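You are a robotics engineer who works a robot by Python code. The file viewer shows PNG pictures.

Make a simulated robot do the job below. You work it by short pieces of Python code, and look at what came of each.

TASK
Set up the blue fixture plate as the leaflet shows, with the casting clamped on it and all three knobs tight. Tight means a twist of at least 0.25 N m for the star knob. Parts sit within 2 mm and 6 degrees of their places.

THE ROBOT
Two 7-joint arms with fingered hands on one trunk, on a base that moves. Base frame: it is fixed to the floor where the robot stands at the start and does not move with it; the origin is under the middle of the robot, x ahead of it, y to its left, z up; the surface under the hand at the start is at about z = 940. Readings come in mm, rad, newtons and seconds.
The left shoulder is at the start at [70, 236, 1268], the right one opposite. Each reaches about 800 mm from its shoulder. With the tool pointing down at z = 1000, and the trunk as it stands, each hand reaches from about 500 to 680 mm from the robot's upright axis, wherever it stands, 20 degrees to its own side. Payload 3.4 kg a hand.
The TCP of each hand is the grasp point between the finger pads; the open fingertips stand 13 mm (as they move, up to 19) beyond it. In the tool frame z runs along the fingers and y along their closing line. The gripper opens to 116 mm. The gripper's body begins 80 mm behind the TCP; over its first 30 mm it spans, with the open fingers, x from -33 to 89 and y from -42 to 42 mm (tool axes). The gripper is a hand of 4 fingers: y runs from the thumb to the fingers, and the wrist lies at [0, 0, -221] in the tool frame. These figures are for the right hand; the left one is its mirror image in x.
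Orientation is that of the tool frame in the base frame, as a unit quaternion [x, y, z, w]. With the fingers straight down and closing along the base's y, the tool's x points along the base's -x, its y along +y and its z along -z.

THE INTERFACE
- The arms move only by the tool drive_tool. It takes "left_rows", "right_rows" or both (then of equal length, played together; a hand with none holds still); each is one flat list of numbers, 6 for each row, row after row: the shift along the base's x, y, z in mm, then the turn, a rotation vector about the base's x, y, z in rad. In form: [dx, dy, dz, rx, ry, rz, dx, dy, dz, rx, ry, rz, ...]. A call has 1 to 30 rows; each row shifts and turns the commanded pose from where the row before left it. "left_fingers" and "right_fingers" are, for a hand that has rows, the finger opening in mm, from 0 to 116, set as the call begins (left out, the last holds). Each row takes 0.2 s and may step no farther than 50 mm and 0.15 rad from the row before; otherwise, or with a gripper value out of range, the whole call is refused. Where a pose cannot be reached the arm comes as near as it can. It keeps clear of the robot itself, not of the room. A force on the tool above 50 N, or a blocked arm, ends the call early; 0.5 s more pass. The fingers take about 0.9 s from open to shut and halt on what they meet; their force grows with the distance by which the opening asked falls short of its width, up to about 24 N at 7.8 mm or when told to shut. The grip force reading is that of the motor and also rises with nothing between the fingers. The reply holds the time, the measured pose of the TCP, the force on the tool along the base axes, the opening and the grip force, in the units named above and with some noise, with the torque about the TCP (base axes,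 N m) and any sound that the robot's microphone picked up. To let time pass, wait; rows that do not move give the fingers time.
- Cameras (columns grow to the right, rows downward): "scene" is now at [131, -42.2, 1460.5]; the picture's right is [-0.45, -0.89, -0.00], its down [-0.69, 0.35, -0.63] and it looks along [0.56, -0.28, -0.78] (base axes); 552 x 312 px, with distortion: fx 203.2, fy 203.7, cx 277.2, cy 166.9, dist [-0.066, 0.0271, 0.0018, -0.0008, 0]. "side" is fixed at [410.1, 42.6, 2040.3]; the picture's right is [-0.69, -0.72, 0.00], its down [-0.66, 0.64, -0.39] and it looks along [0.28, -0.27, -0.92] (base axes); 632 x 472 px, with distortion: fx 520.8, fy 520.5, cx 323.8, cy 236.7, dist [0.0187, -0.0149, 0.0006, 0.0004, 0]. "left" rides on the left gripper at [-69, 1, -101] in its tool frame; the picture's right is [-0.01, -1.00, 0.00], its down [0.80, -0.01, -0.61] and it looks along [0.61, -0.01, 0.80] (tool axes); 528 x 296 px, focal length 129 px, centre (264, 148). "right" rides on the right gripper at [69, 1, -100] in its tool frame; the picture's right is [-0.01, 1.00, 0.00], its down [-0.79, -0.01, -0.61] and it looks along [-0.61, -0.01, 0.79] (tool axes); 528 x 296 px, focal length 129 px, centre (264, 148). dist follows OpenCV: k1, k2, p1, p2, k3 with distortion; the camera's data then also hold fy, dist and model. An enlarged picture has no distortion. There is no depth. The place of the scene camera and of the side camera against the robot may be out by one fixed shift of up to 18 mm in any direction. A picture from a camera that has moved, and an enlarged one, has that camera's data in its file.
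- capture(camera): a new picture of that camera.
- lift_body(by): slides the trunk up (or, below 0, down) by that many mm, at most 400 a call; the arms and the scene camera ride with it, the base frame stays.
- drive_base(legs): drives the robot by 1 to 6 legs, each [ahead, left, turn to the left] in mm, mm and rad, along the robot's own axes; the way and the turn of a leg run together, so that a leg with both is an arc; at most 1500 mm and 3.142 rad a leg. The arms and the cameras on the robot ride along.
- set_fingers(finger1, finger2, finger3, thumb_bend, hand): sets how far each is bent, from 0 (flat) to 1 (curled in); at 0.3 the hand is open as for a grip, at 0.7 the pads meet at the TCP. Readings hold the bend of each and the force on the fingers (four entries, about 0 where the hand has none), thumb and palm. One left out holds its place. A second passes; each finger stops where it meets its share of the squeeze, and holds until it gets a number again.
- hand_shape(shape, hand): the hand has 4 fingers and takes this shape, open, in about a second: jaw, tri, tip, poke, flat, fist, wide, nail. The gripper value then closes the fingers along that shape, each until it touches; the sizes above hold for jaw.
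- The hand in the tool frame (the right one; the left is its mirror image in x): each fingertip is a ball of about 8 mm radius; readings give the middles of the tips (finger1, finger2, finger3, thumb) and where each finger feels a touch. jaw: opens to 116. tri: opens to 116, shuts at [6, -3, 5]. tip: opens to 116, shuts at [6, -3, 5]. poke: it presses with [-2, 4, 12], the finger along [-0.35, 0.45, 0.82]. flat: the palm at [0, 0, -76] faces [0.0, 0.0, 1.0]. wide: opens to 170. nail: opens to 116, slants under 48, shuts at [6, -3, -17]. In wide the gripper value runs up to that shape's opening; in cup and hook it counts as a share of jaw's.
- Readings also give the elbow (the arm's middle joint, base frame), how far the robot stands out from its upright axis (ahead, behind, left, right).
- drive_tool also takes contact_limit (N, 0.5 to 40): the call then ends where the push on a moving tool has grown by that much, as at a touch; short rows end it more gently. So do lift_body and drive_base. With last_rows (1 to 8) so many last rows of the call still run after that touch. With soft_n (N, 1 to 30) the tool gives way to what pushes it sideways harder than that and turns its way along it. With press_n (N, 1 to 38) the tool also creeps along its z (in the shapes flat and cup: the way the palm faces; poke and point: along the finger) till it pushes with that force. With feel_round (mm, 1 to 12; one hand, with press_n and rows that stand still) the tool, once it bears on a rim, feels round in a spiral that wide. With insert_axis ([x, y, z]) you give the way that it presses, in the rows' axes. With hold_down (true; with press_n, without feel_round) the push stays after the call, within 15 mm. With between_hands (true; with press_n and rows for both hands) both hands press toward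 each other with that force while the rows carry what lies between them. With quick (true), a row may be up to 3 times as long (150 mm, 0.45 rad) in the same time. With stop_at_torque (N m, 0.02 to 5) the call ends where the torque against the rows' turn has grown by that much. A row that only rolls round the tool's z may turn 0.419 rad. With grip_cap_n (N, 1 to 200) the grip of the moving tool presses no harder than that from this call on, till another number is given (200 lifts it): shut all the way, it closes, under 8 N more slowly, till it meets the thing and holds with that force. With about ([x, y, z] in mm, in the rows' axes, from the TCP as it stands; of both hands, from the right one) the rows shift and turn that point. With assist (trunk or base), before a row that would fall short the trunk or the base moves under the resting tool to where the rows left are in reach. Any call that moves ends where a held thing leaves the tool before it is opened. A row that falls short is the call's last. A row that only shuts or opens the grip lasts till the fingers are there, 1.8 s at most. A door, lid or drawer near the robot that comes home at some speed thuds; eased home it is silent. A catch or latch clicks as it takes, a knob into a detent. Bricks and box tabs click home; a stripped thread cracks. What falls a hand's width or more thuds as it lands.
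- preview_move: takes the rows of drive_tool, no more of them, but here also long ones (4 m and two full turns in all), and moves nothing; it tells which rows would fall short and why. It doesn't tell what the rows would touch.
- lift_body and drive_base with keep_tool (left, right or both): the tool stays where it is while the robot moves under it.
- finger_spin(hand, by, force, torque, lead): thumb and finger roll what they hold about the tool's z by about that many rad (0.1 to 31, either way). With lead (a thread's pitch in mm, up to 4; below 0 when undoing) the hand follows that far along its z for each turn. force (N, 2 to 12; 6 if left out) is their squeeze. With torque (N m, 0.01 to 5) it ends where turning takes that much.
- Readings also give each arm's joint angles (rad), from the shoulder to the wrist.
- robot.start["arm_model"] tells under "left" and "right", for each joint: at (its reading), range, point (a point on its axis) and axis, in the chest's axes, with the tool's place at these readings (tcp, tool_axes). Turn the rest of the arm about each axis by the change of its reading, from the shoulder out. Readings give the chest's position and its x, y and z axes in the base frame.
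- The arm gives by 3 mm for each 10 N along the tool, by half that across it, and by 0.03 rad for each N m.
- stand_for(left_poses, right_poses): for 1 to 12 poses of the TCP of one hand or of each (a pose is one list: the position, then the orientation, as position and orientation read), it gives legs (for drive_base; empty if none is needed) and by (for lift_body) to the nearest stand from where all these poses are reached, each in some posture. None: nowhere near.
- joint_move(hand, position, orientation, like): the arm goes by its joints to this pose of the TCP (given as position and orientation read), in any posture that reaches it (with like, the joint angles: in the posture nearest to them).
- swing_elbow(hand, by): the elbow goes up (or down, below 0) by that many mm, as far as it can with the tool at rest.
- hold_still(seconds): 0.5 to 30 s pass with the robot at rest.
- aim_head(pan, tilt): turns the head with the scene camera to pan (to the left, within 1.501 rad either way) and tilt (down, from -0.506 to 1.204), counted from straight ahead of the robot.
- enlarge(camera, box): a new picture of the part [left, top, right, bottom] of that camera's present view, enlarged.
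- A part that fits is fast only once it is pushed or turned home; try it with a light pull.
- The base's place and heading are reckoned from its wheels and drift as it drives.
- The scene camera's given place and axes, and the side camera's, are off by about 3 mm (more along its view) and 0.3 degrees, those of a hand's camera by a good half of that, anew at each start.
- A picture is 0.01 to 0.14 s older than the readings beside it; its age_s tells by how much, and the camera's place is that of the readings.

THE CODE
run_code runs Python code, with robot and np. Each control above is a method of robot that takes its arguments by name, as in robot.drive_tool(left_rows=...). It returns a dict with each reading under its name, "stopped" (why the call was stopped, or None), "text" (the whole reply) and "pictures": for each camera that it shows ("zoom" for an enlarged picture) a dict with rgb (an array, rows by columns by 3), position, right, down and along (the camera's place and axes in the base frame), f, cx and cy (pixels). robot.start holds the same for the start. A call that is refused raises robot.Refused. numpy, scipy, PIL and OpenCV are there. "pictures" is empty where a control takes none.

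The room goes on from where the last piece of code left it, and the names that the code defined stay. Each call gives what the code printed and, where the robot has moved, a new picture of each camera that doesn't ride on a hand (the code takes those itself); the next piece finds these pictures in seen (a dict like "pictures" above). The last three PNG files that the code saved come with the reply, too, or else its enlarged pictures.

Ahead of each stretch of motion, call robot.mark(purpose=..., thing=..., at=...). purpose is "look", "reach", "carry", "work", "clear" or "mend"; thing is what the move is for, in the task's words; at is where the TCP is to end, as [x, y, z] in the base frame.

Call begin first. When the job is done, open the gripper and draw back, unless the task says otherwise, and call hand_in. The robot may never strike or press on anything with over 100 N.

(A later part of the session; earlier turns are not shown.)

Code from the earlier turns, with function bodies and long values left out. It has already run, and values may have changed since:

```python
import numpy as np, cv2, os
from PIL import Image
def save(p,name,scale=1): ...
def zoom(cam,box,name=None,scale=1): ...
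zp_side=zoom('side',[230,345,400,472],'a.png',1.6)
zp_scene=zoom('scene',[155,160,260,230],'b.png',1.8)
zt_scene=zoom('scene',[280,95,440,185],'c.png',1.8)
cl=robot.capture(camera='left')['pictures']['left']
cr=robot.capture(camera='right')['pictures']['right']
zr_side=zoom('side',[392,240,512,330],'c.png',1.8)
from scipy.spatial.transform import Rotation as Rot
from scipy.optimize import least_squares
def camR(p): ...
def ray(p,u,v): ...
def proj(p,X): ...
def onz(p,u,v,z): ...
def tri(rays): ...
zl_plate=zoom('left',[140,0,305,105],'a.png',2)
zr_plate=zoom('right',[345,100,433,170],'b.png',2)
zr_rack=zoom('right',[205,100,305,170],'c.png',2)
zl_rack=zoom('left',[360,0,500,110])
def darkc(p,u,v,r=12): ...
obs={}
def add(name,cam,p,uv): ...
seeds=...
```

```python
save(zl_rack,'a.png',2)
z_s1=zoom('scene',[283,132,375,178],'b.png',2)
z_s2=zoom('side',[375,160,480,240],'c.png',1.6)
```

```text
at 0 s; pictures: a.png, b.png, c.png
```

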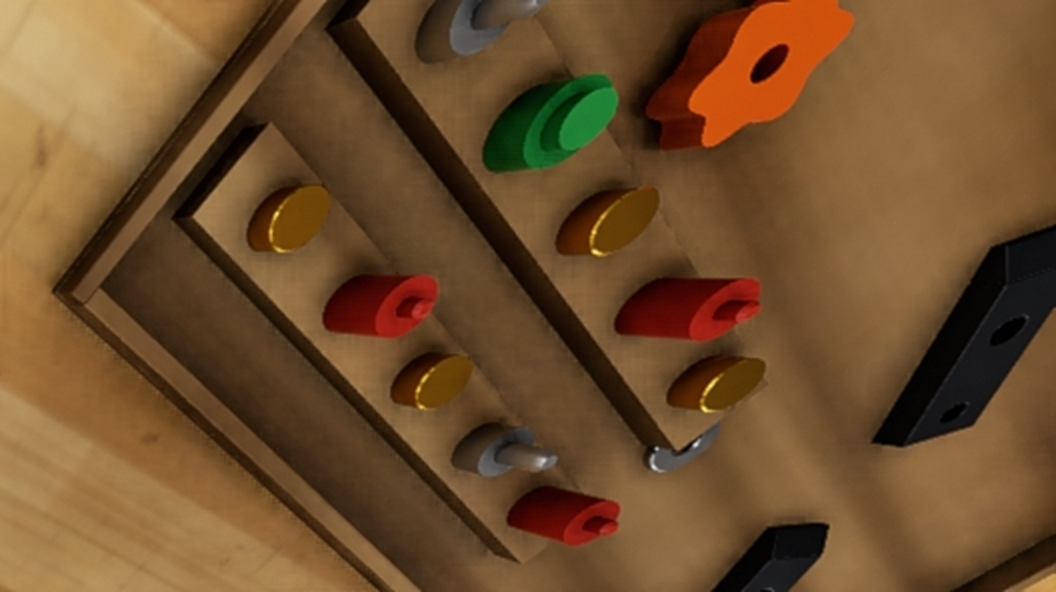

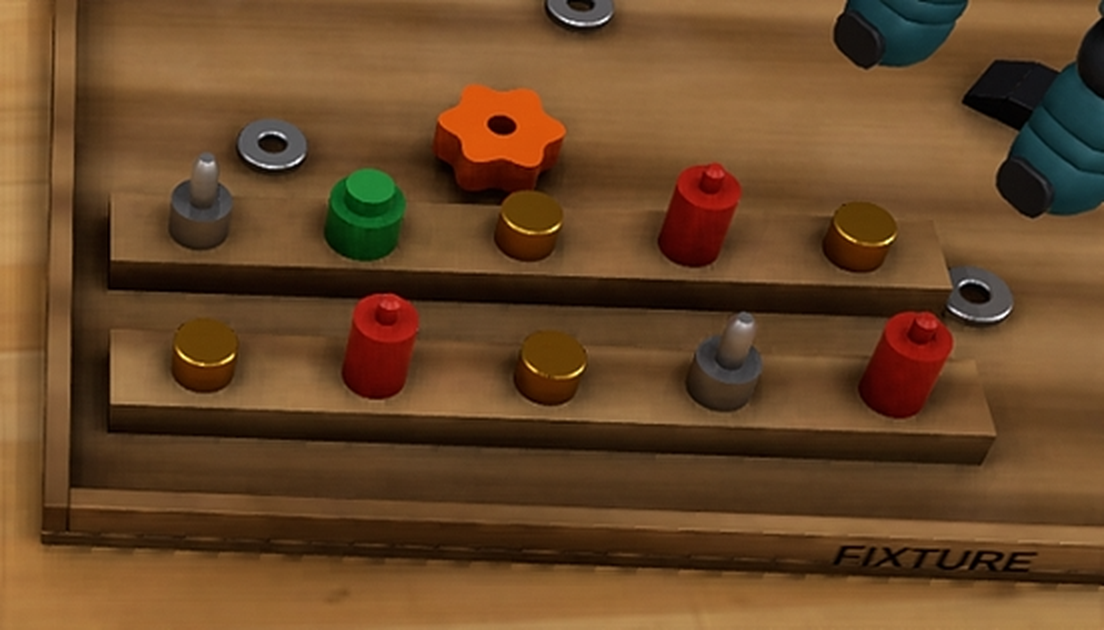

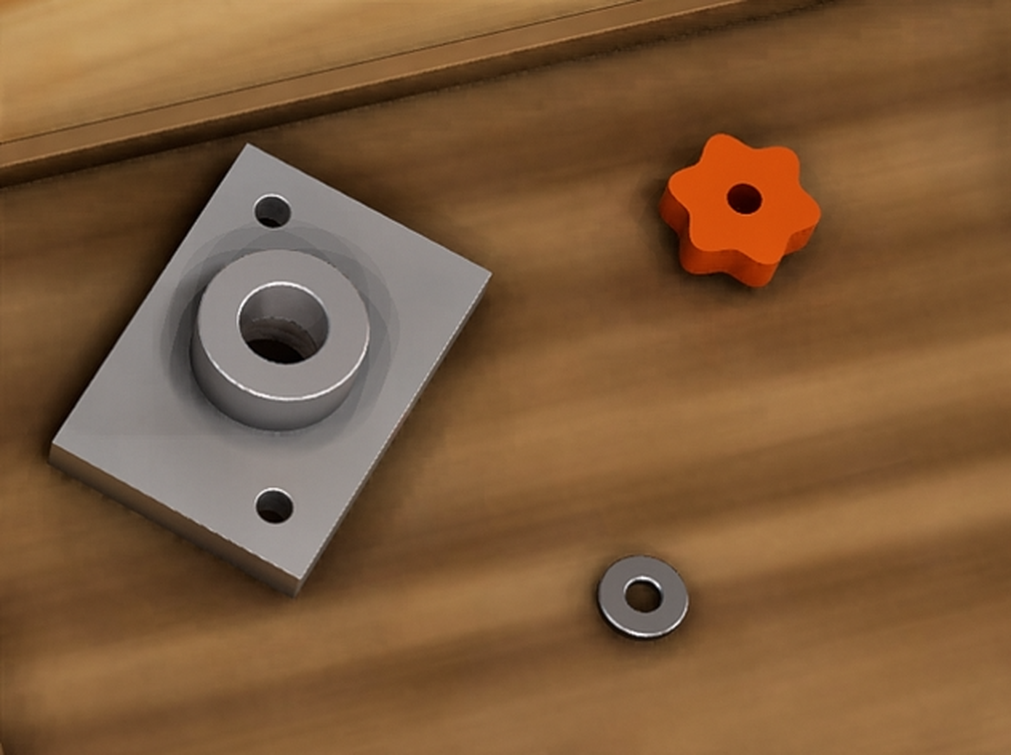

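```python
def addm(cam,p,s,d):
    for n,(u,v) in d.items(): add(n,cam,p,(u/s,v/s))
addm('side',zr_side,1.8,dict(PA=(148,358),G=(343,322),Y1=(531.5,285.5),R1=(748,211),Y2=(920.5,189.5),Y3=(211.5,606.5),R2=(430,533),Y4=(613.5,506),PB=(833,433),R3=(1033,383),K1=(452,131.5),W1=(162.5,202),W2=(1051,208)))
addm('right',zr_rack,2,dict(R3=(306,187),PB=(439,250),Y4=(565,282),R2=(676,358),Y3=(777,383),Y2=(267,284),R1=(379,360),Y1=(500,386),G=(604,443),PA=(705,502),K1=(463.5,453),W1=(598,493),W2=(189,200),W3=(326,511)))
addm('scene',z_s1,2,dict(PA=(207,158),G=(370,186),Y1=(532,211),R1=(715,170),Y2=(864,222),Y3=(205.5,341),R2=(390,301),Y4=(554,353.5),PB=(744,318),R3=(927,319),K1=(502,125),W1=(272,143),W2=(976,292)))
addm('left',zl_rack,2,dict(G=(588,119),Y1=(624,220),Y2=(733,384),Y3=(299,217),Y4=(442,380),K1=(770,64)))
addm('side',z_s2,1.6,dict(K2=(744,198.5),W3=(643.5,595),C1=(272.5,210.5),C2=(274.5,505.5)))
addm('scene',zt_scene,1.8,dict(K2=(382,118),W3=(311,222),C2=(182,166.5)))
addm('side',zp_side,1.6,dict(SB=(407,249),SL=(253,509),SR=(679,341)))
addm('scene',zp_scene,1.8,dict(SL=(237,252),SR=(672,229)))
addm('left',zl_plate,2,dict(SL=(163,110),SR=(680,372)))
addm('right',zr_plate,2,dict(SL=(676,483),SR=(401,360)))
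CAL={c:np.zeros(6) for c in('side','scene','left','right')}
def corr(cam,p,cal=None):
    c=(cal or CAL)[cam]; R=camR(p)
    q=dict(p)
    q['position']=np.array(p['position'],float)+(R@c[:3] if cam in('left','right') else c[:3])
    R2=R@Rot.from_rotvec(c[3:]).as_matrix()
    q['right'],q['down'],q['along']=R2[:,0],R2[:,1],R2[:,2]
    return q
holes=['HB','BR','BL','b0','b1','b2','f0','f1','f2','HL','FL','FR','HR']
cams=['side','scene','left','right']
def BA():
    names=[n for n in obs if len(obs[n])>1]
    X0=np.array([tri([ray(corr(c,p),*uv) for c,p,uv in obs[n]])[0] for n in names])
    def res(x):
        cal={c:x[6*i:6*i+6]*np.array([1,1,1,1e-3,1e-3,1e-3]) for i,c in enumerate(cams)}
        X=x[24:].reshape(-1,3); r=[]; cache={}
        for n,Xi in zip(names,X):
            for c,p,uv in obs[n]:
                if id(p) not in cache: cache[id(p)]=corr(c,p,cal)
                r+=list((proj(cache[id(p)],Xi)-uv)/(0.25 if n in holes else 0.5))
        for i,c in enumerate(cams):
            v=x[6*i:6*i+6]
            r+=list(v[:3]/(1.5 if i>1 else 10))+list(v[3:]/(3 if i>1 else 4))
        zs=np.array([X[names.index(n),2] for n in holes if n in names]); r+=list((zs-zs.mean())/0.05)
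        zs=np.array([X[names.index(n),2] for n in ('Y1','Y2','Y3','Y4')]); r+=list((zs-zs.mean())/0.1)
        return np.array(r)
    x0=np.concatenate([np.concatenate([CAL[c]*np.array([1,1,1,1e3,1e3,1e3]) for c in cams]),X0.ravel()])
    s=least_squares(res,x0,loss='soft_l1',f_scale=2)
    for i,c in enumerate(cams): CAL[c]=s.x[6*i:6*i+6]*np.array([1,1,1,1e-3,1e-3,1e-3]); print(c,s.x[6*i:6*i+6])
    print('rms',np.sqrt(np.mean(s.fun**2)))
    return dict(zip(names,s.x[24:].reshape(-1,3)))
P=BA()
for n,X in P.items(): print(n,X,tri([ray(corr(c,p),*uv) for c,p,uv in obs[n]])[1])
```

```text
side [ 1.69  2.6   9.2  -1.67  4.43 -0.19]
scene [-2.63  8.18  8.46 -3.49 -0.47  1.7 ]
left [ 0.52 -0.22  1.53 -0.03 -2.35 -2.12]
right [ 0.3   1.12 -0.27  1.67 -1.45 -2.23]
rms 0.6243771965714888
HB [557.06 -19.12 960.93] [0.09, 0.09]
BR [500.89 -73.12 960.92] [0.02, 0.01, 0.03]
BL [558.21  58.78 960.93] [0.06, 0.06, 0.01]
b0 [509.96  40.51 960.93] [0.04, 0.02, 0.04, 0.01]
b1 [495.64   7.53 960.92] [0.03, 0.04, 0.05]
b2 [481.34 -25.46 960.92] [0.03, 0.01, 0.03]
f0 [473.37  56.4  960.92] [0.02, 0.04, 0.04, 0.05]
f1 [459.06  23.4  960.92] [0.02, 0.05, 0.03, 0.04]
f2 [444.76  -9.59 960.92] [0.04, 0.08, 0.04, 0.09]
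HL [517.95 108.91 960.92] [0.03, 0.03]
FL [463.83  99.68 960.92] [0.02, 0.06, 0.06, 0.02]
FR [406.64 -32.22 960.92] [0.12, 0.03, 0.13]
HR [436.85 -77.96 960.92] [0.02, 0.02]
PA [ 535.54 -329.22  987.67] [0.04, 0.2, 0.19]
G [ 511.31 -370.63  979.35] [0.14, 0.46, 0.35, 0.32]
Y1 [ 487.76 -412.04  971.01] [0.01, 0.12, 0.19, 0.11]
R1 [ 463.66 -453.69  989.48] [0.21, 0.86, 0.76]
Y2 [ 440.25 -495.33  971.01] [0.2, 0.13, 0.19, 0.04]
Y3 [ 487.67 -301.71  970.97] [0.23, 0.3, 0.31, 0.16]
R2 [ 463.98 -343.71  989.01] [0.25, 1.0, 0.79]
Y4 [ 440.09 -384.9   970.98] [0.4, 0.37, 0.34, 0.5]
PB [ 416.5  -426.85  987.95] [0.3, 0.49, 0.42]
R3 [ 392.44 -468.16  989.72] [0.33, 0.21, 0.19]
K1 [ 525.95 -429.86  966.11] [0.28, 0.37, 0.46, 0.27]
W1 [ 563.78 -373.67  950.2 ] [0.03, 0.15, 0.15]
W2 [ 416.14 -524.59  950.18] [0.2, 0.36, 0.17]
W3 [ 574.19 -499.33  949.61] [0.36, 0.38, 0.51]
K2 [ 625.97 -592.54  965.  ] [0.15, 0.15]
C2 [ 651.73 -448.58  957.47] [0.02, 0.02]
SL [ 505.97   81.27 1012.33] [0.06, 0.22, 0.27, 0.4]
SR [ 448.78  -50.43 1012.35] [0.17, 0.17, 0.5, 0.32]
at 0 s; pictures: none, as the robot has not moved
```

```python
z_s3=zoom('side',[470,150,575,229],'a.png',1.6)
z_s4=zoom('side',[485,205,590,284],'b.png',1.6)
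z_s5=zoom('scene',[345,118,437,170],'c.png',2)
```

```text
at 0 s; pictures: a.png, b.png, c.png
```

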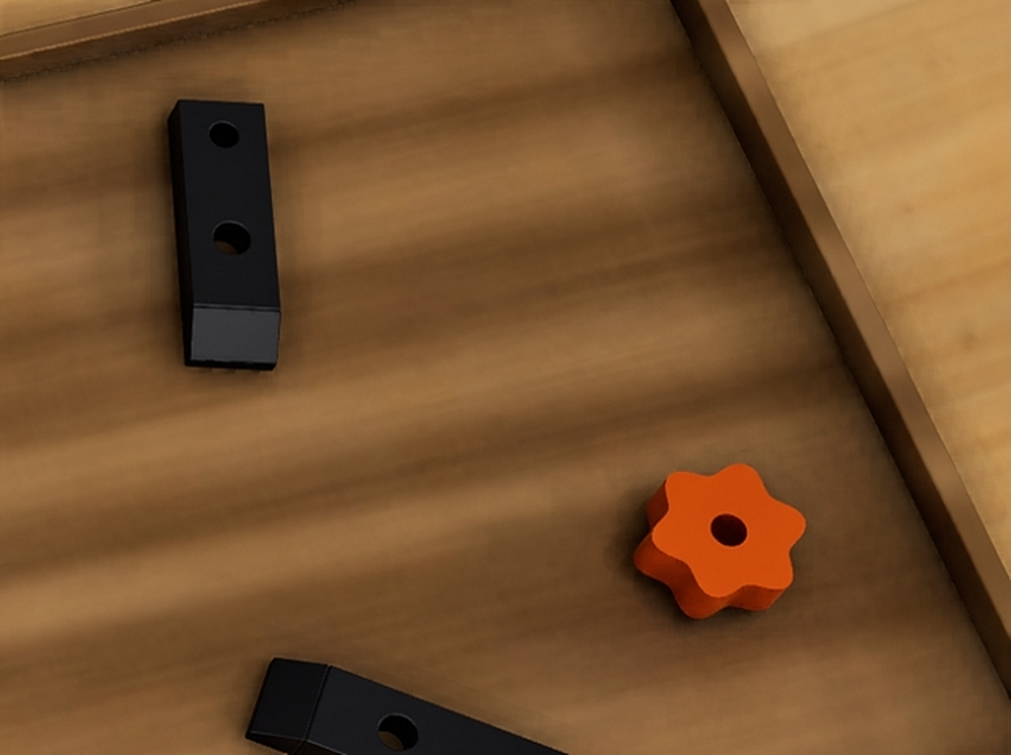

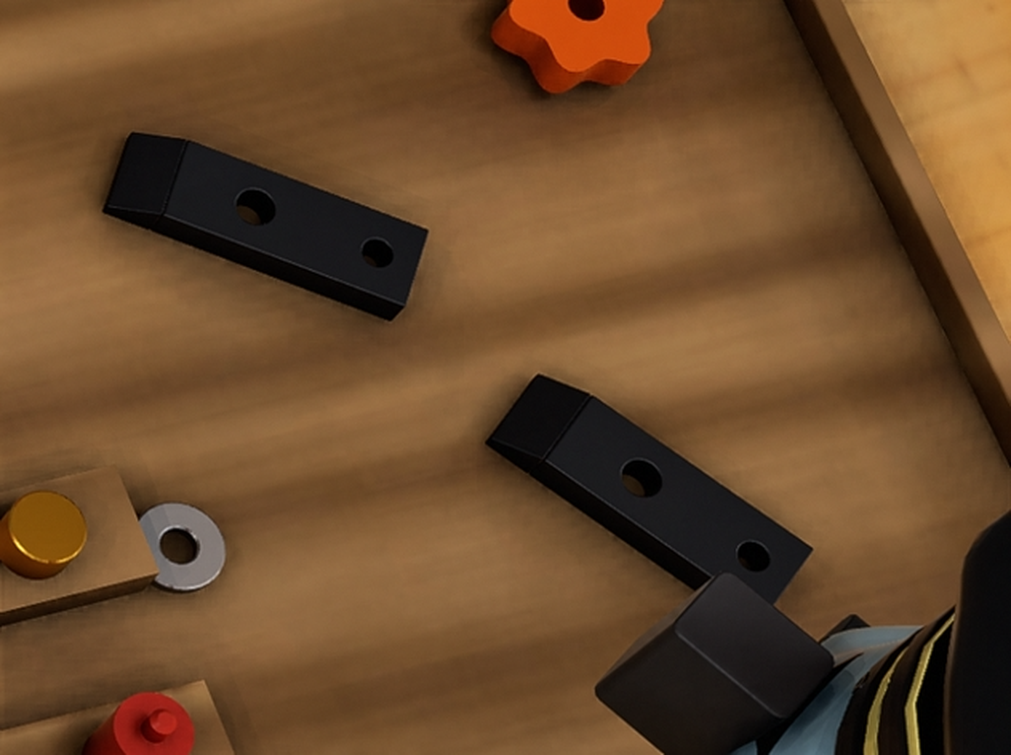

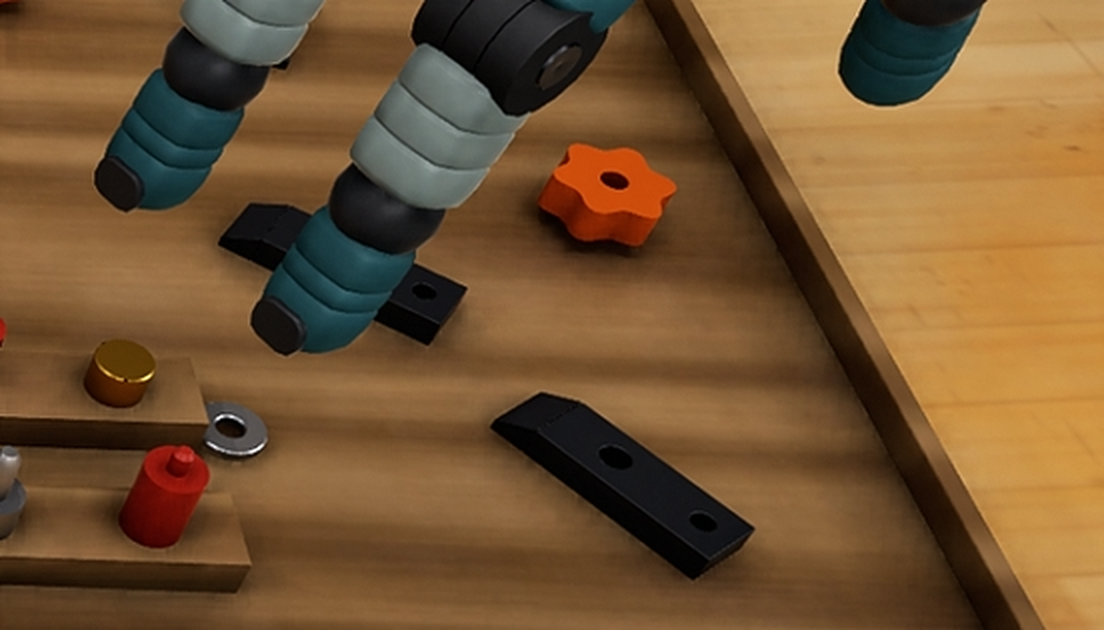

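```python
addm('side',z_s3,1.6,dict(K3=(729,529.5),S1m=(231.5,237.5),S1h=(224,134.5)))
addm('side',z_s4,1.6,dict(S2m=(256,206),S2h=(377,252.5),S3m=(642,477.5),S3h=(753.5,555.5)))
addm('scene',z_s5,2,dict(K3=(615,181),S2h=(424.5,291),S3m=(616,456.5),S3h=(704,520.5)))
addm('left',zl_rack,2,dict(S2m=(1009,330),S2h=(955,411)))
P=BA()
for n in ['K1','K2','K3','S2m','S2h','S3m','S3h','C2','W1','W2','W3']: print(n,P[n])
zs=P['S3m'][2]
for n in ['S1m','S1h','C1']:
    c,p,uv=obs[n][0]; P[n]=onz(corr(c,p),*uv,zs if n!='C1' else P['C2'][2]); print(n,P[n])
def ortho(p,c,z,half,res=0.25,ang=0):
    hx,hy=(half,half) if np.isscalar(half) else half
    a=np.arange(-hx,hx,res)+res/2; b=np.arange(-hy,hy,res)+res/2
    A,B=np.meshgrid(a,b)
    ex=np.array([np.sin(ang),-np.cos(ang),0]); ey=np.array([-np.cos(ang),-np.sin(ang),0])
    X=np.array([c[0],c[1],z])+A[...,None]*ex+B[...,None]*ey
    uv=proj(p,X)-0.5
    return cv2.remap(np.ascontiguousarray(p['rgb']).astype(np.uint8),uv[...,0].astype(np.float32),uv[...,1].astype(np.float32),cv2.INTER_CUBIC)
def rings(im,res,rs,col=(0,255,255),off=(0,0)):
    im=im.copy();h,w=im.shape[:2]
    c=(int((w/2-0.5+off[0]/res)*16),int((h/2-0.5+off[1]/res)*16))
    for r in rs:
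        for a in range(0,360,30): cv2.ellipse(im,c,(int(r/res*16),)*2,0,a,a+12,col,1,cv2.LINE_AA,4)
    cv2.circle(im,c,16,col,1,cv2.LINE_AA,4)
    return im
def grid(ims,n):
    h=max(i.shape[0] for i in ims);w=max(i.shape[1] for i in ims)
    rows=(len(ims)+n-1)//n; G=np.zeros((rows*(h+2),n*(w+2),3),np.uint8)
    for k,i in enumerate(ims): G[(k//n)*(h+2):(k//n)*(h+2)+i.shape[0],(k%n)*(w+2):(k%n)*(w+2)+i.shape[1]]=i
    return G
def sv(im,name): Image.fromarray(im).save(name)
ps=corr('side',zr_side)
ims=[rings(ortho(ps,P['Y4'],971,25,.15),.15,[9]),rings(ortho(ps,P['PB'],971,25,.15),.15,[9]),rings(ortho(ps,P['R2'],983,25,.15),.15,[9]),
rings(ortho(ps,P['G'],973,25,.15),.15,[11]),rings(ortho(ps,P['K1'],P['K1'][2],25,.15),.15,[4,14,19]),rings(ortho(ps,P['W1'],950,25,.15),.15,[4.2,10.5])]
sv(grid(ims,3),'a.png')
pa=np.arctan2(*(P['b0']+P['b1']+P['b2']-P['f0']-P['f1']-P['f2'])[[1,0]]); O=sum(P[n] for n in['b0','b1','b2','f0','f1','f2'])/6
d=P['FR']-P['FL']; pa=np.arctan2(d[1],d[0])+np.pi/2
eu=np.array([np.sin(pa),-np.cos(pa),0]);ev=np.array([np.cos(pa),np.sin(pa),0])
print(O,np.degrees(pa))
for n in holes+['SL','SR']: print(n,(P[n]-O)@eu,(P[n]-O)@ev)
c,p,uv=obs['SB'][0];X=onz(corr(c,p),*uv,1012.3);print('SB',(X-O)@eu,(X-O)@ev)
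ztray=zoom('side',[345,130,605,340])
sv(ortho(corr('side',ztray),[520,-520],948,(300,260),.6),'b.png')
```

```text
side [ 1.7   3.17  9.56 -1.39  4.57 -0.2 ]
scene [-2.56  8.35  8.68 -3.74 -0.43  1.5 ]
left [ 0.54 -0.19  1.53  0.55 -2.82 -2.31]
right [ 0.3   1.12 -0.24  1.63 -1.45 -2.27]
rms 0.6160697053061153
K1 [ 526.13 -429.91  965.85]
K2 [ 626.23 -592.73  964.8 ]
K3 [ 435.   -699.67  963.49]
S2m [ 457.6  -603.2   956.34]
S2h [ 429.98 -614.73  955.94]
S3m [ 351.21 -613.92  954.93]
S3h [ 321.37 -616.77  955.02]
C2 [ 652.02 -448.67  957.24]
W1 [ 564.   -373.68  949.99]
W2 [ 416.26 -524.66  950.06]
W3 [ 574.41 -499.42  949.43]
S1m [ 571.24 -681.79  954.93]
S1h [ 591.34 -703.82  954.93]
C1 [ 708.01 -508.9   957.24]
[477.53  15.7  960.67] -23.44117486948139
HB 0.02839632756414788 86.93546552693827
BR 71.9698590929291 56.87504554114183
BL -71.94991364851181 56.97731991587864
b0 -35.98352255084881 19.969553254098216
b1 0.003979182983642084 19.94554924028302
b2 35.99335464465071 19.9444160857105
f0 -35.995918355317144 -19.95137624142459
f1 -0.0006689388480328238 -19.959805265561553
f2 35.98277601737984 -19.94833707310607
HL -101.94037734051606 0.06188564208197584
FL -71.94181460908514 -45.94397275082882
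FR 71.94054855045475 -45.94397275082881
HR 101.9154089209896 0.00611155931223226
SL -71.81310384188072 0.07027996744278037
SR 71.8760622305919 -0.01221186853895756
SB -0.0937343565636743 57.31299888757289
at 0 s; pictures: a.png, b.png
```

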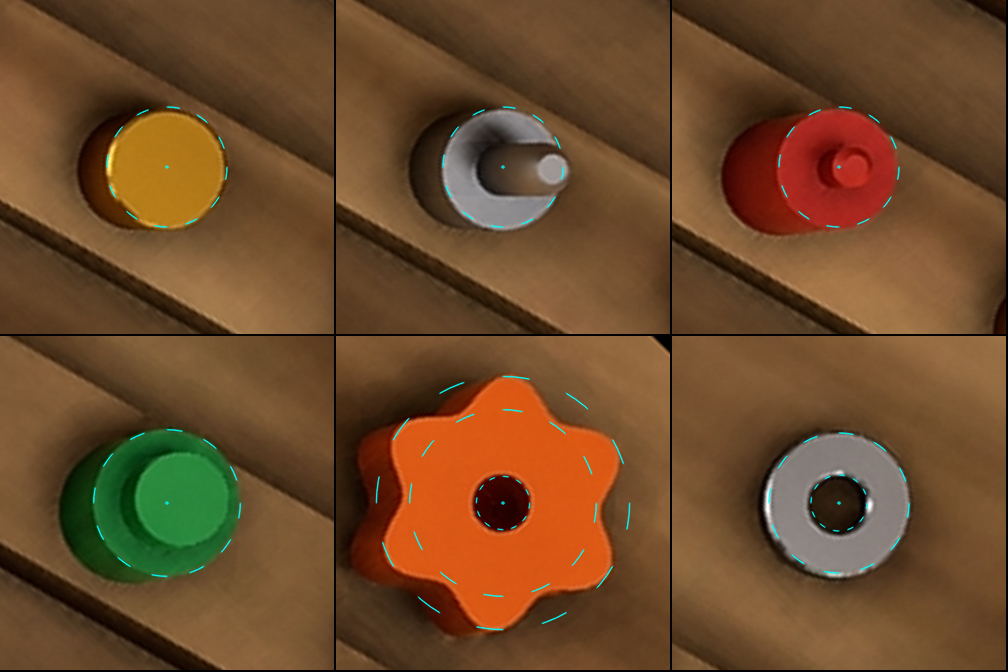

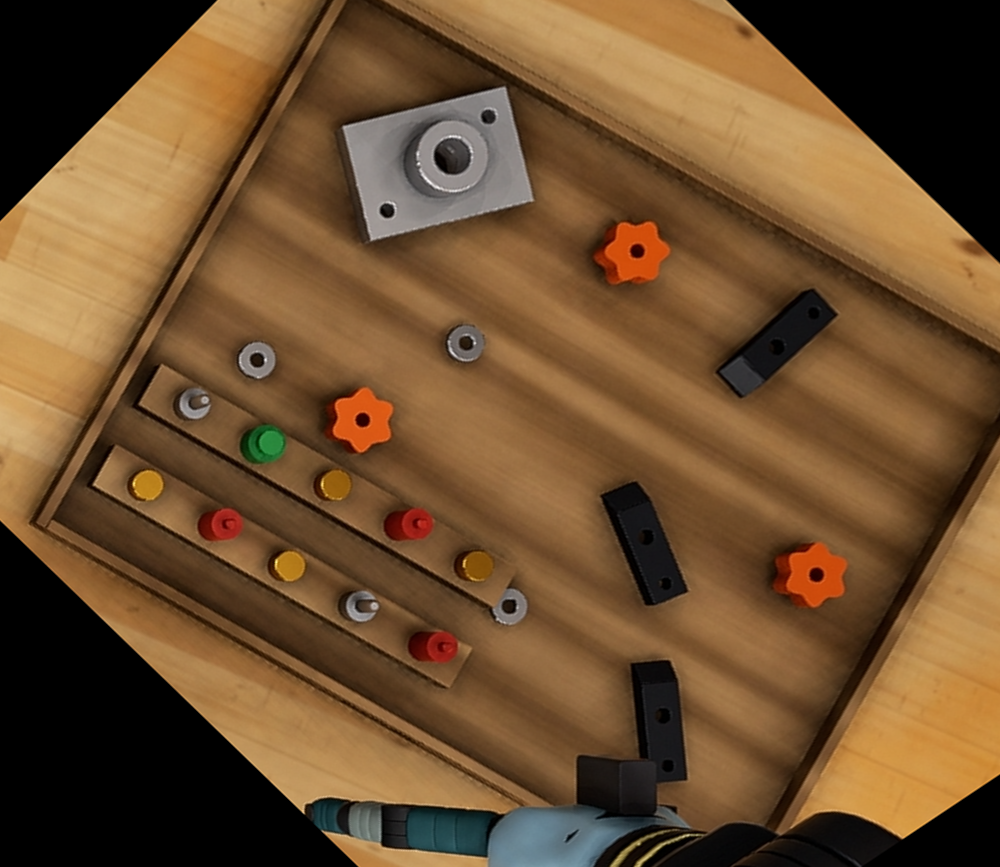

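```python
AM=robot.start['arm_model']
def fk(hand,q):
    m=AM[hand]; R=np.eye(3); t=np.zeros(3); pts=[]
    for a,p,ax,qi in zip(m['at'],m['point'],m['axis'],q):
        p=np.array(p);ax=np.array(ax);ax=ax/np.linalg.norm(ax)
        pts.append(R@p+t)
        Ri=Rot.from_rotvec(ax*(qi-a)).as_matrix(); t=R@(p-Ri@p)+t; R=R@Ri
    return R@np.array(m['tcp'])+t, R@np.array(m['tool_axes']).T, pts
def Rdown(yaw): return (Rot.from_rotvec([0,0,yaw])*Rot.from_quat([0,1,0,0]))
def ik(hand,pos,Rm,q0,chest=np.array([2.1,-1.9,1267.5]),head=0.0,w=0.02):
    Rc=Rot.from_rotvec([0,0,head]).as_matrix()
    pl=Rc.T@(np.array(pos)-chest); Rl=Rc.T@Rm
    rg=np.array(AM[hand]['range']); lo,hi=rg[:,0]+.03,rg[:,1]-.03
    def f(q):
        p,R,_=fk(hand,q)
        return np.concatenate([p-pl,200*Rot.from_matrix(R@Rl.T).as_rotvec(),w*(q-q0)*10])
    s=least_squares(f,np.clip(q0,lo+1e-3,hi-1e-3),bounds=(lo,hi),max_nfev=60)
    return s.x,np.linalg.norm(s.fun[:6])
for c,p,pts in (('left',cl,[(0,24),(427,190)]),('right',cr,[(260,0),(510,160),(95,166),(310,215)])):
    for uv in pts: print(c,onz(corr(c,p),*uv,940))
print('base front',[onz(cr,*uv,250) for uv in [(289,20),(335,46),(360,25)]])
def PL(u,v,z=0): return O+u*eu+v*ev+np.array([0,0,z])
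cc=(P['C1']+P['C2'])/2
pts=[PL(-102,0,15),PL(102,0,15),PL(0,87,15),PL(-72,0,80),P['PA'],P['R3'],cc,P['K2'],P['K3'],P['S1m'],P['S3m'],P['Y3']]
for yaw in (-0.4,0.4,-1.2,1.2):
    r=robot.stand_for(right_poses=[list(map(float,p))+list(map(float,Rdown(yaw).as_quat())) for p in pts])
    print(yaw,r['text'])
q0=np.array(robot.start['right_joint angles'])
for yaw in (-1.97,-0.4,1.16,2.73):
    print('yaw',yaw)
    for p in pts:
        q,e=ik('right',p,Rdown(yaw).as_matrix(),q0); print(p,q,round(e,1))
```

```text
left [506.66 429.79 940.  ]
left [  -8.05 -789.57  940.  ]
right [ 153.13 -376.26  940.  ]
right [586.68 606.34 940.  ]
right [  611.94 -1073.24   940.  ]
right [1036.85  -93.05  940.  ]
base front [array([  93.55, -218.  ,  250.  ]), array([216.97,  94.54, 250.  ]), array([118.22, 213.12, 250.  ])]
-0.4 legs: [[225.0, -75.0, 0.0]]
by: 100.0
0.4 legs: [[225.0, -75.0, 0.0]]
by: 100.0
-1.2 legs: [[75.0, -225.0, 0.0], [0.0, 0.0, 1.047]]
by: 100.0
1.2 legs: [[75.0, -225.0, 0.0], [0.0, 0.0, 1.047]]
by: 100.0
yaw -1.97
[518.11 109.28 975.67] [-1.12  2.54  0.97  2.    1.71 -0.61  1.69] 189.2
[436.96 -77.88 975.67] [-1.12  2.54  0.89  2.    1.75 -0.91  1.63] 44.1
[557.35 -18.91 975.67] [ 1.76 -0.03 -2.24  0.96  2.16 -1.17  1.19] 0.0
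[ 506.17   81.76 1040.67] [-1.12  2.54  1.09  1.96  1.79 -0.79  1.65] 147.9
[ 535.74 -329.19  987.5 ] [-0.89  2.54  0.02  1.48 -0.08  0.68  2.97] 78.6
[ 392.54 -468.19  989.63] [-0.56  2.54 -0.45  1.77 -0.21  0.63  2.97] 19.2
[ 680.02 -478.78  957.24] [ 1.43  0.44 -2.54  0.06 -0.45  1.18  2.97] 66.7
[ 626.23 -592.73  964.8 ] [ 1.29  0.59 -0.15  0.18 -2.83  1.3   2.97] 59.2
[ 435.   -699.67  963.49] [ 1.22  0.97 -0.81  0.2  -2.07  1.43  2.72] 11.2
[ 571.24 -681.79  954.93] [ 1.25  0.79 -0.71  0.2  -2.24  1.23  2.89] 66.9
[ 351.21 -613.92  954.93] [-0.55  2.13 -0.46  1.39 -0.61  0.8   2.97] 0.0
[ 487.83 -301.67  970.76] [-0.8   2.54 -0.05  1.75 -0.04  0.49  2.97] 78.4
yaw -0.4
[518.11 109.28 975.67] [ 1.31 -0.37 -1.28  0.56 -2.02  1.56  2.87] 0.0
[436.96 -77.88 975.67] [ 0.77  0.35 -0.87  1.79 -2.28  1.98  2.97] 2.5
[557.35 -18.91 975.67] [ 1.4   0.09 -1.52  0.96 -1.73  1.5   2.84] 0.0
[ 506.17   81.76 1040.67] [ 1.27 -0.2  -1.08  0.95 -2.14  1.81  2.97] 0.0
[ 535.74 -329.19  987.5 ] [ 0.99  0.83 -0.88  1.4  -1.99  1.73  2.37] 0.0
[ 392.54 -468.19  989.63] [ 0.4   1.59 -0.58  1.81 -1.6   1.39  2.21] 0.0
[ 680.02 -478.78  957.24] [ 1.35  0.47 -1.1   0.2  -1.99  1.25  1.68] 56.9
[ 626.23 -592.73  964.8 ] [ 1.34  0.66 -1.07  0.2  -1.97  1.25  1.49] 59.0
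[ 435.   -699.67  963.49] [ 1.23  0.97 -0.83  0.2  -2.05  1.43  1.15] 11.2
[ 571.24 -681.79  954.93] [ 1.27  0.8  -0.89  0.2  -2.08  1.22  1.33] 66.9
[ 351.21 -613.92  954.93] [ 0.34  1.68 -0.76  1.39 -1.38  1.19  1.7 ] 0.0
[ 487.83 -301.67  970.76] [ 0.84  0.92 -0.84  1.67 -1.98  1.71  2.53] 0.0
yaw 1.16
[518.11 109.28 975.67] [ 1.33 -0.37 -1.33  0.56 -1.96  1.55  1.31] 0.0
[436.96 -77.88 975.67] [ 1.24  0.54 -1.41  1.79 -1.85  1.61  1.63] 0.0
[557.35 -18.91 975.67] [ 1.56  0.07 -1.84  0.96 -1.42  1.35  1.28] 0.0
[ 506.17   81.76 1040.67] [-1.12  2.54  1.09  1.96 -1.35  0.79  1.66] 147.9
[ 535.74 -329.19  987.5 ] [ 1.04  0.86 -0.97  1.4  -1.93  1.69  0.83] 0.0
[ 392.54 -468.19  989.63] [ 0.4   1.59 -0.58  1.81 -1.6   1.39  0.65] 0.0
[ 680.02 -478.78  957.24] [ 1.33  0.46 -0.89  0.2  -2.19  1.27  0.11] 56.9
[ 626.23 -592.73  964.8 ] [ 1.31  0.63 -0.68  0.2  -2.34  1.28 -0.09] 59.0
[ 435.   -699.67  963.49] [ 1.23  0.97 -0.88  0.2  -2.01  1.43 -0.41] 11.2
[ 571.24 -681.79  954.93] [ 1.26  0.79 -0.77  0.2  -2.19  1.23 -0.23] 66.9
[ 351.21 -613.92  954.93] [ 0.36  1.67 -0.77  1.39 -1.39  1.19  0.14] 0.0
[ 487.83 -301.67  970.76] [ 0.89  0.94 -0.91  1.67 -1.94  1.68  0.99] 0.0
yaw 2.73
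[518.11 109.28 975.67] [ 1.34 -0.36 -1.37  0.56 -1.92  1.53 -0.25] 0.0
[436.96 -77.88 975.67] [ 1.2   0.54 -1.37  1.79 -1.87  1.64  0.05] 0.0
[557.35 -18.91 975.67] [ 1.29  0.07 -1.32  0.96 -1.92  1.59 -0.31] 0.0
[ 506.17   81.76 1040.67] [ 1.41 -0.15 -1.32  0.95 -1.86  1.7  -0.1 ] 0.0
[ 535.74 -329.19  987.5 ] [ 1.07  0.87 -1.02  1.4  -1.91  1.67 -0.74] 0.0
[ 392.54 -468.19  989.63] [ 0.39  1.59 -0.58  1.81 -1.6   1.39 -0.92] 0.0
[ 680.02 -478.78  957.24] [ 1.35  0.46 -1.04  0.2  -2.04  1.26 -1.45] 56.8
[ 626.23 -592.73  964.8 ] [ 1.35  0.66 -1.13  0.2  -1.92  1.25 -1.63] 59.0
[ 435.   -699.67  963.49] [ 1.22  0.97 -0.8   0.2  -2.08  1.43 -1.98] 11.2
[ 571.24 -681.79  954.93] [ 1.27  0.8  -0.9   0.2  -2.07  1.22 -1.8 ] 66.9
[ 351.21 -613.92  954.93] [-0.41  1.29  0.41  1.39 -1.82  1.52 -1.44] 0.0
[ 487.83 -301.67  970.76] [ 0.95  0.97 -1.    1.67 -1.9   1.64 -0.57] 0.0
at 0 s; pictures: scene, side
```

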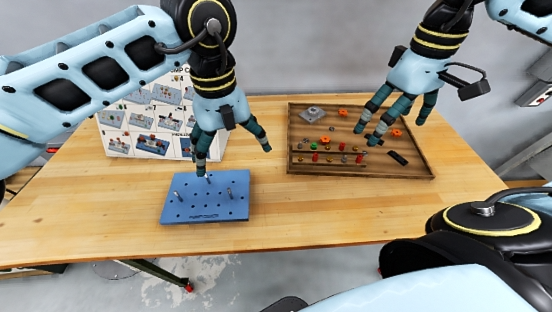

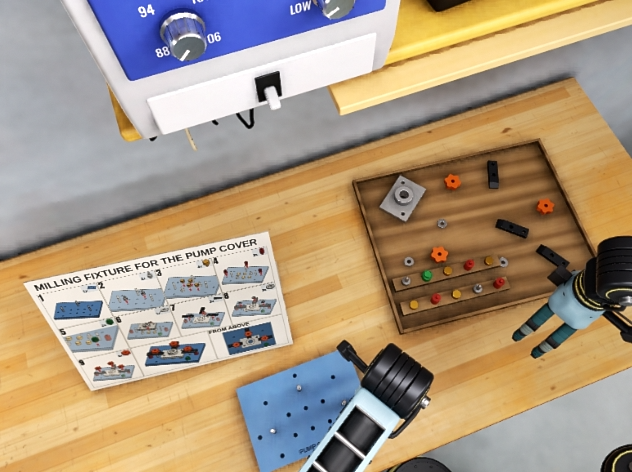

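```python
zleaf=zoom('scene',[85,50,245,170],'a.png',1.8)
zfloor=zoom('scene',[60,230,460,312],'b.png',1.8)
zl=zoom('side',[20,225,300,400]); pl=corr('side',zl)
for uv in [(160,411),(616,308)]:
    X=onz(pl,*uv,942); print('leaf bottom',X,(X-O)@eu,(X-O)@ev)
qn=np.array([0.9,0.9,-0.9,1.5,-1.9,1.5,1.0])
tg=pts+[P['W2'],PL(72,-46,12),PL(72,0,110),PL(0,57,110),PL(-72,0,110),P['Y3']+[0,0,90],P['R3']+[0,0,70]]
for (bx,by,hd,lf) in [(140,-35,0,0),(140,-35,0,80),(140,-35,0,120),(110,-70,0.15,80),(90,-90,0.25,80),(160,-50,0,100)]:
    out=[]
    for p in tg:
        q,e=ik('right',p,Rdown(1.16).as_matrix(),qn,chest=np.array([bx+2,by,1267.5+lf]),head=hd)
        out.append(np.r_[q,e])
    out=np.array(out); print((bx,by,hd,lf),'\n min',out.min(0),'\n max',out.max(0))
```

```text
leaf bottom [828.1  298.08 942.  ] -398.5286084222951 209.30156736196594
leaf bottom [609.83 -61.56 942.  ] 18.253610600322443 152.11332744124135
(140, -35, 0, 0) 
 min [ 0.73 -0.2  -1.56  0.77 -2.05  1.   -0.09  0.  ] 
 max [ 1.39  2.16 -0.79  2.37 -1.32  1.98  2.21  0.01]
(140, -35, 0, 80) 
 min [ 0.6  -0.21 -1.65  0.45 -2.39  0.74 -0.22  0.  ] 
 max [ 1.2   2.08 -0.86  2.34 -1.25  1.83  2.05  0.01]
(140, -35, 0, 120) 
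 min [ 0.46 -0.25 -1.66  0.2  -2.48  0.63 -0.34  0.  ] 
 max [ 1.02  2.   -0.84  2.29 -1.23  1.78  2.02  6.  ]
(110, -70, 0.15, 80) 
 min [ 0.58 -0.17 -1.75  0.77 -2.31  0.63 -0.07  0.  ] 
 max [ 1.26  2.21 -0.82  2.41 -1.15  1.85  2.09  0.01]
(90, -90, 0.25, 80) 
 min [ 0.47 -0.13 -1.8   0.85 -2.34  0.54 -0.04  0.  ] 
 max [ 1.17  2.29 -0.89  2.44 -1.13  1.84  2.09  0.01]
(160, -50, 0, 100) 
 min [ 0.54 -0.27 -1.71  0.74 -2.4   0.64 -0.09  0.  ] 
 max [ 1.14  2.1  -0.84  2.41 -1.22  1.82  2.1   0.01]
at 0 s; pictures: a.png, b.png
```

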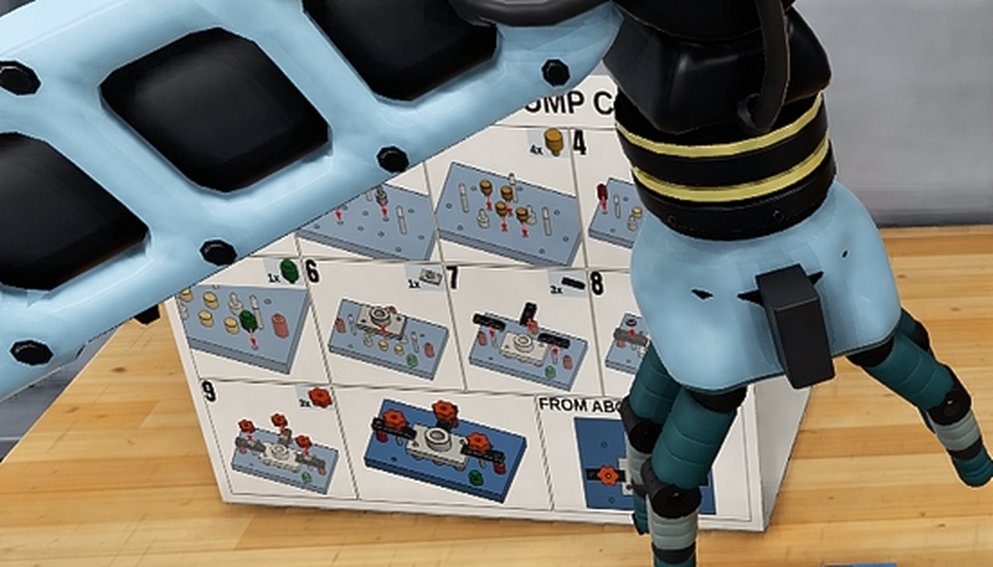

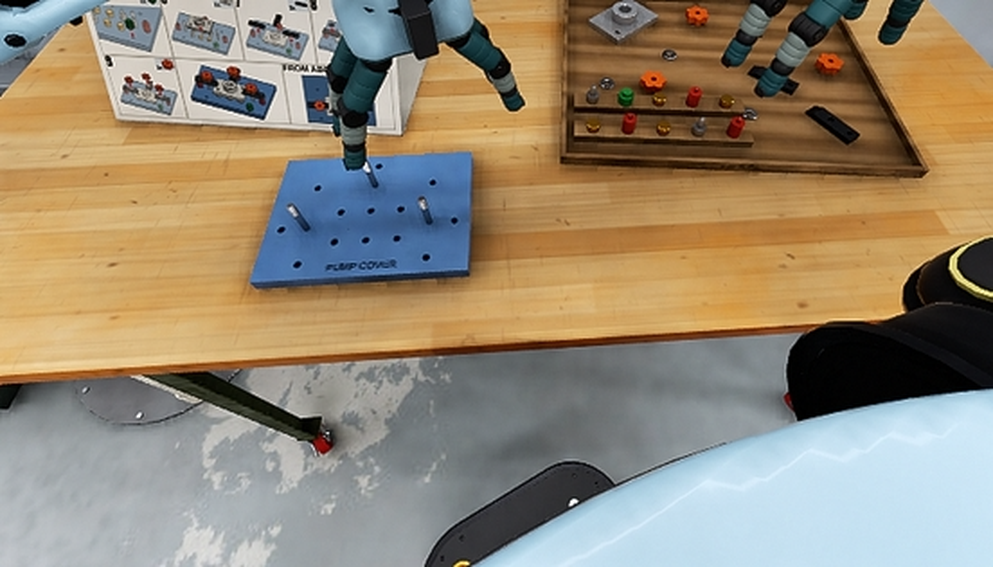

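```python
robot.mark(purpose='look',thing='shelf above the tray',at=[298,-370,1222])
r=robot.aim_head(pan=-0.469,tilt=0.3)
zs1=zoom('scene',[120,0,520,226],'a.png',2)
zs2=zoom('side',[40,0,632,300],'b.png',1.6)
print(r['text'])
```

```text
t: 1.4
left_position: [404.3, -78.1, 1181.2]
left_orientation: [0.0, 1.0, 0.0, -0.001]
left_wrist_force: [0.8, -1.0, 0.2]
left_wrist_torque: [-0.04, -0.01, -0.02]
left_finger_gap: 115.8
left_finger_force: 0.0
left_shape: jaw
left_bend: [0.3, 0.3, 0.3, 0.3]
left_finger forces: [0.0, 0.0, 0.0, 0.0, 0.0, 0.0]
left_fingertips: [[-18.9, 65.1, 5.1], [18.7, 65.8, 5.1], [18.7, -66.1, 5.4], [-18.8, -66.3, 5.3]]
left_joint angles: [1.782, 0.021, -1.377, 1.424, -1.386, 1.794, -0.126]
left_elbow: [337.0, 215.5, 1330.1]
right_position: [297.9, -370.8, 1222.3]
right_orientation: [0.0, 1.0, 0.001, 0.0]
right_wrist_force: [0.0, -1.4, -0.9]
right_wrist_torque: [0.06, 0.01, 0.02]
right_finger_gap: 116.0
right_finger_force: 0.0
right_shape: jaw
right_bend: [0.3, 0.3, 0.3, 0.3]
right_finger forces: [0.1, 0.1, 0.0, 0.0, 0.0, 0.0]
right_fingertips: [[18.3, 66.0, 5.2], [-18.4, 65.8, 4.6], [-18.9, -65.6, 4.9], [18.2, -66.4, 5.3]]
right_joint angles: [0.761, 1.852, -0.222, 2.197, -1.058, 1.88, 2.14]
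right_elbow: [42.1, -500.7, 1337.3]
trunk travel left (down, up): [-775.0, 165.0]
robot x, y, heading: [-0.7, -1.9, 0.002]
stands out: [500.0, 263.0, 291.0, 575.0]
chest position: [2.1, -1.9, 1267.5]
chest axes: [[1.0, 0.0, -0.002], [0.0, 1.0, 0.0017], [0.002, -0.0017, 1.0]]
head pan, tilt: [-0.469, 0.298]
at 1 s; pictures: scene, side, a.png, b.png
```

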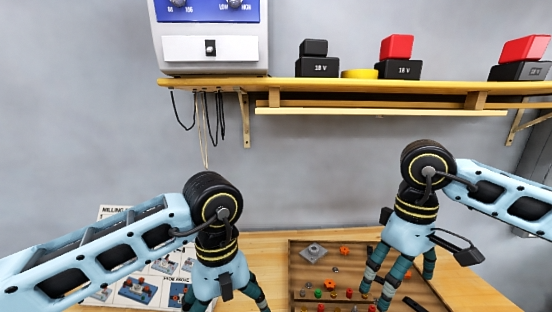

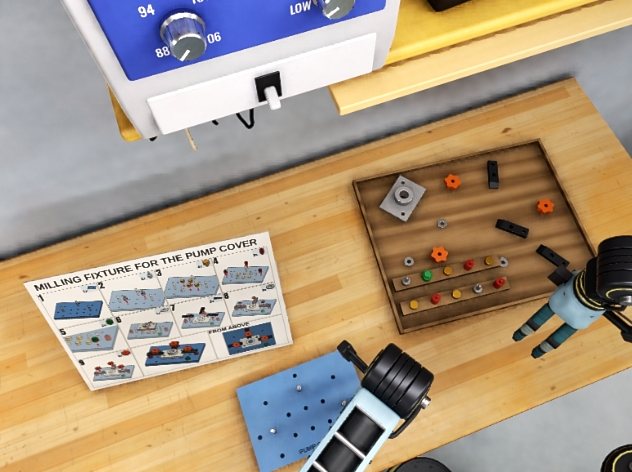

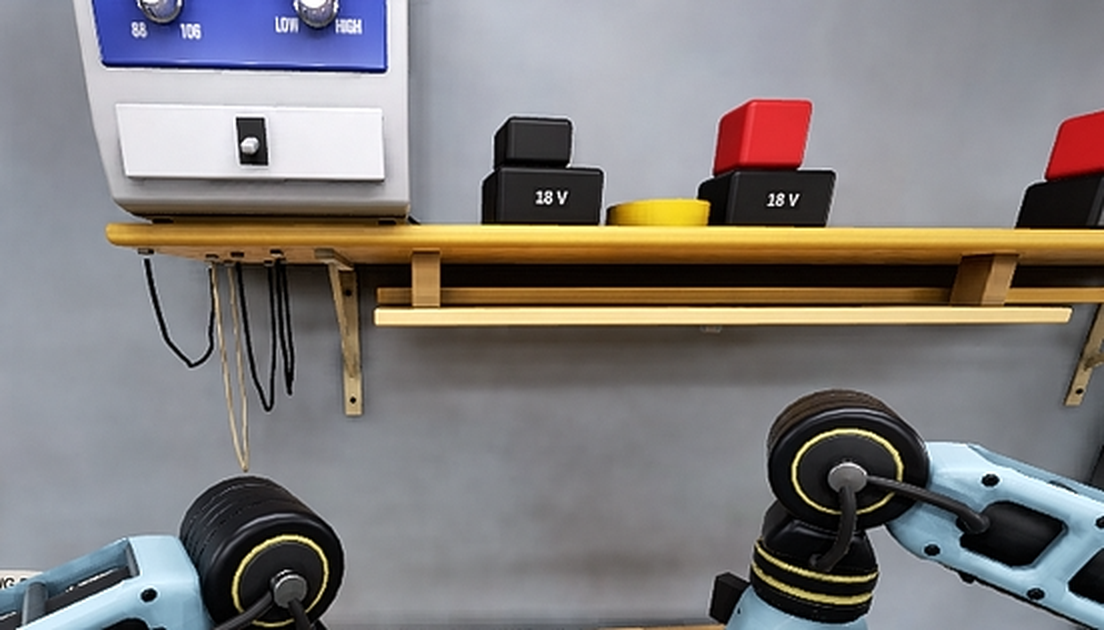

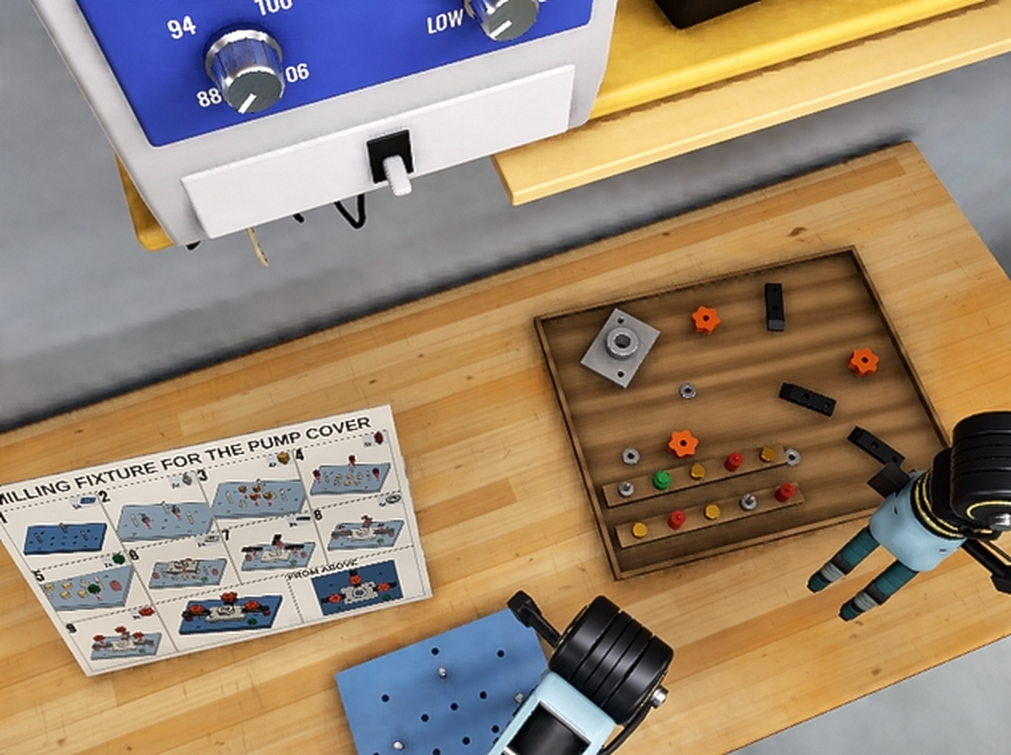

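```python
X,e=tri([ray(corr('scene',zs1),375/2,324/2),ray(corr('side',zs2),513/1.6,204/1.6)]); print('shelf corner',X,e,X@ev)
X,e=tri([ray(corr('scene',zs1),245/2,471/2),ray(corr('side',zs2),266/1.6,265/1.6)]); print('cord end',X,e,X@ev)
ST=r
def upd(r):
    global ST
    if 'right_position' in r: ST=r
    return r
def pose(h): return np.array(ST[h+'_position'],float),Rot.from_quat(ST[h+'_orientation'])
def smooth_path(W,rad=40):
    W=[np.array(w,float) for w in W]; out=[W[0]]
    for i in range(1,len(W)-1):
        a,b,c=W[i-1],W[i],W[i+1]
        la,lc=np.linalg.norm(b-a),np.linalg.norm(c-b)
        if la<1e-6 or lc<1e-6: continue
        p0=b+(a-b)/la*min(rad,la*0.5); p1=b+(c-b)/lc*min(rad,lc*0.5)
        for t in np.linspace(0,1,12): out.append((1-t)**2*p0+2*t*(1-t)*b+t*t*p1)
    out.append(W[-1]); return np.array(out)
def mkrows(p0,R0,way,R1=None,rv=None,step=40,rstep=0.13,rad=40,rwin=(0,1),nmin=2):
    C=smooth_path([p0]+list(way),rad); s=np.r_[0,np.cumsum(np.linalg.norm(np.diff(C,axis=0),axis=1))]; L=s[-1]
    if rv is None: rv=(R1*R0.inv()).as_rotvec() if R1 is not None else np.zeros(3)
    for n in range(nmin,200):
        k=np.arange(n); w=np.minimum(np.minimum((k+1)/2.5,(n-k)/3.0),1.0); t=np.r_[0,np.cumsum(w)/w.sum()]
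        tr=np.clip((t-rwin[0])/(rwin[1]-rwin[0]),0,1)
        if L*np.diff(t).max()<=step and np.linalg.norm(rv)*np.diff(tr).max()<=rstep: break
    Pp=np.stack([np.interp(t*L,s,C[:,i]) for i in range(3)],1)
    return np.hstack([np.diff(Pp,axis=0),np.diff(tr)[:,None]*rv[None]])
def yawof(R):
    x=R.as_matrix()[:,0]; return np.arctan2(-x[1],-x[0])
def brief(h='right',r=None):
    r=r or ST; p,R=np.array(r[h+'_position']),Rot.from_quat(r[h+'_orientation']); z=R.as_matrix()[:,2]
    print(f"t={r['t']} {h} p={p} yaw={yawof(R):.3f} tilt={z[:2]*1000} F={r[h+'_wrist_force']} T={r[h+'_wrist_torque']} gap={r[h+'_finger_gap']} grip={r[h+'_finger_force']} ff={r[h+'_finger forces']} stop={r['stopped']}")
KNOWN=None
def extra(r):
    for l in r['text'].split('\n'):
        k=l.split(':')[0]
        if not(k.startswith('left_') or k.startswith('right_') or k in('t','trunk travel left (down, up)','robot x, y, heading','stands out','chest position','chest axes','head pan, tilt')): print('  >>',l)
def flat(rows): return [float(x) for x in np.asarray(rows).ravel()]
def drive(h,rows,fingers=None,show=True,**kw):
    rows=np.asarray(rows,float).reshape(-1,6)
    for i in range(0,len(rows),30):
        a={h+'_rows':flat(rows[i:i+30])}
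        if fingers is not None and i==0: a[h+'_fingers']=float(fingers)
        r=upd(robot.drive_tool(**a,**kw)); extra(r)
        if r['stopped']: break
    if show: brief(h)
    return r
def mark(purpose,thing,at): robot.mark(purpose=purpose,thing=thing,at=[float(x) for x in at])
DB=np.array([150,-45,0.]); LF=60
park=PL(-275,-50,0); park[2]=1075
RL=Rot.from_rotvec(-0.3*ev)*Rdown(1.16)
print('left tool z',RL.as_matrix()[:,2],'eu',eu,'park',park)
p0,R0=pose('left')
tgt=park-DB-[0,0,LF]
rowsL=mkrows(p0,R0,[[430,120,1150],tgt],RL,rad=150)
print(tgt,len(rowsL)); print(robot.preview_move(left_rows=flat(rowsL))['text'])
```

```text
shelf corner [ 681.97 -247.93 1500.84] [0.18, 0.18] 724.3101964310774
cord end [ 899.21 -131.82 1297.08] [0.45, 0.45] 877.4406429344501
left tool z [-0.12 -0.27 -0.96] eu [-0.4  -0.92  0.  ] park [ 541.05  287.9  1075.  ]
[ 391.05  332.9  1015.  ] 14
every row is in reach
left fingertips at the last pose, as now bent (base frame): [[336.0, 377.0, 1006.0], [321.0, 343.0, 1017.0], [442.0, 291.0, 1017.0], [457.0, 324.0, 1005.0]]
at 1 s; pictures: scene, side
```

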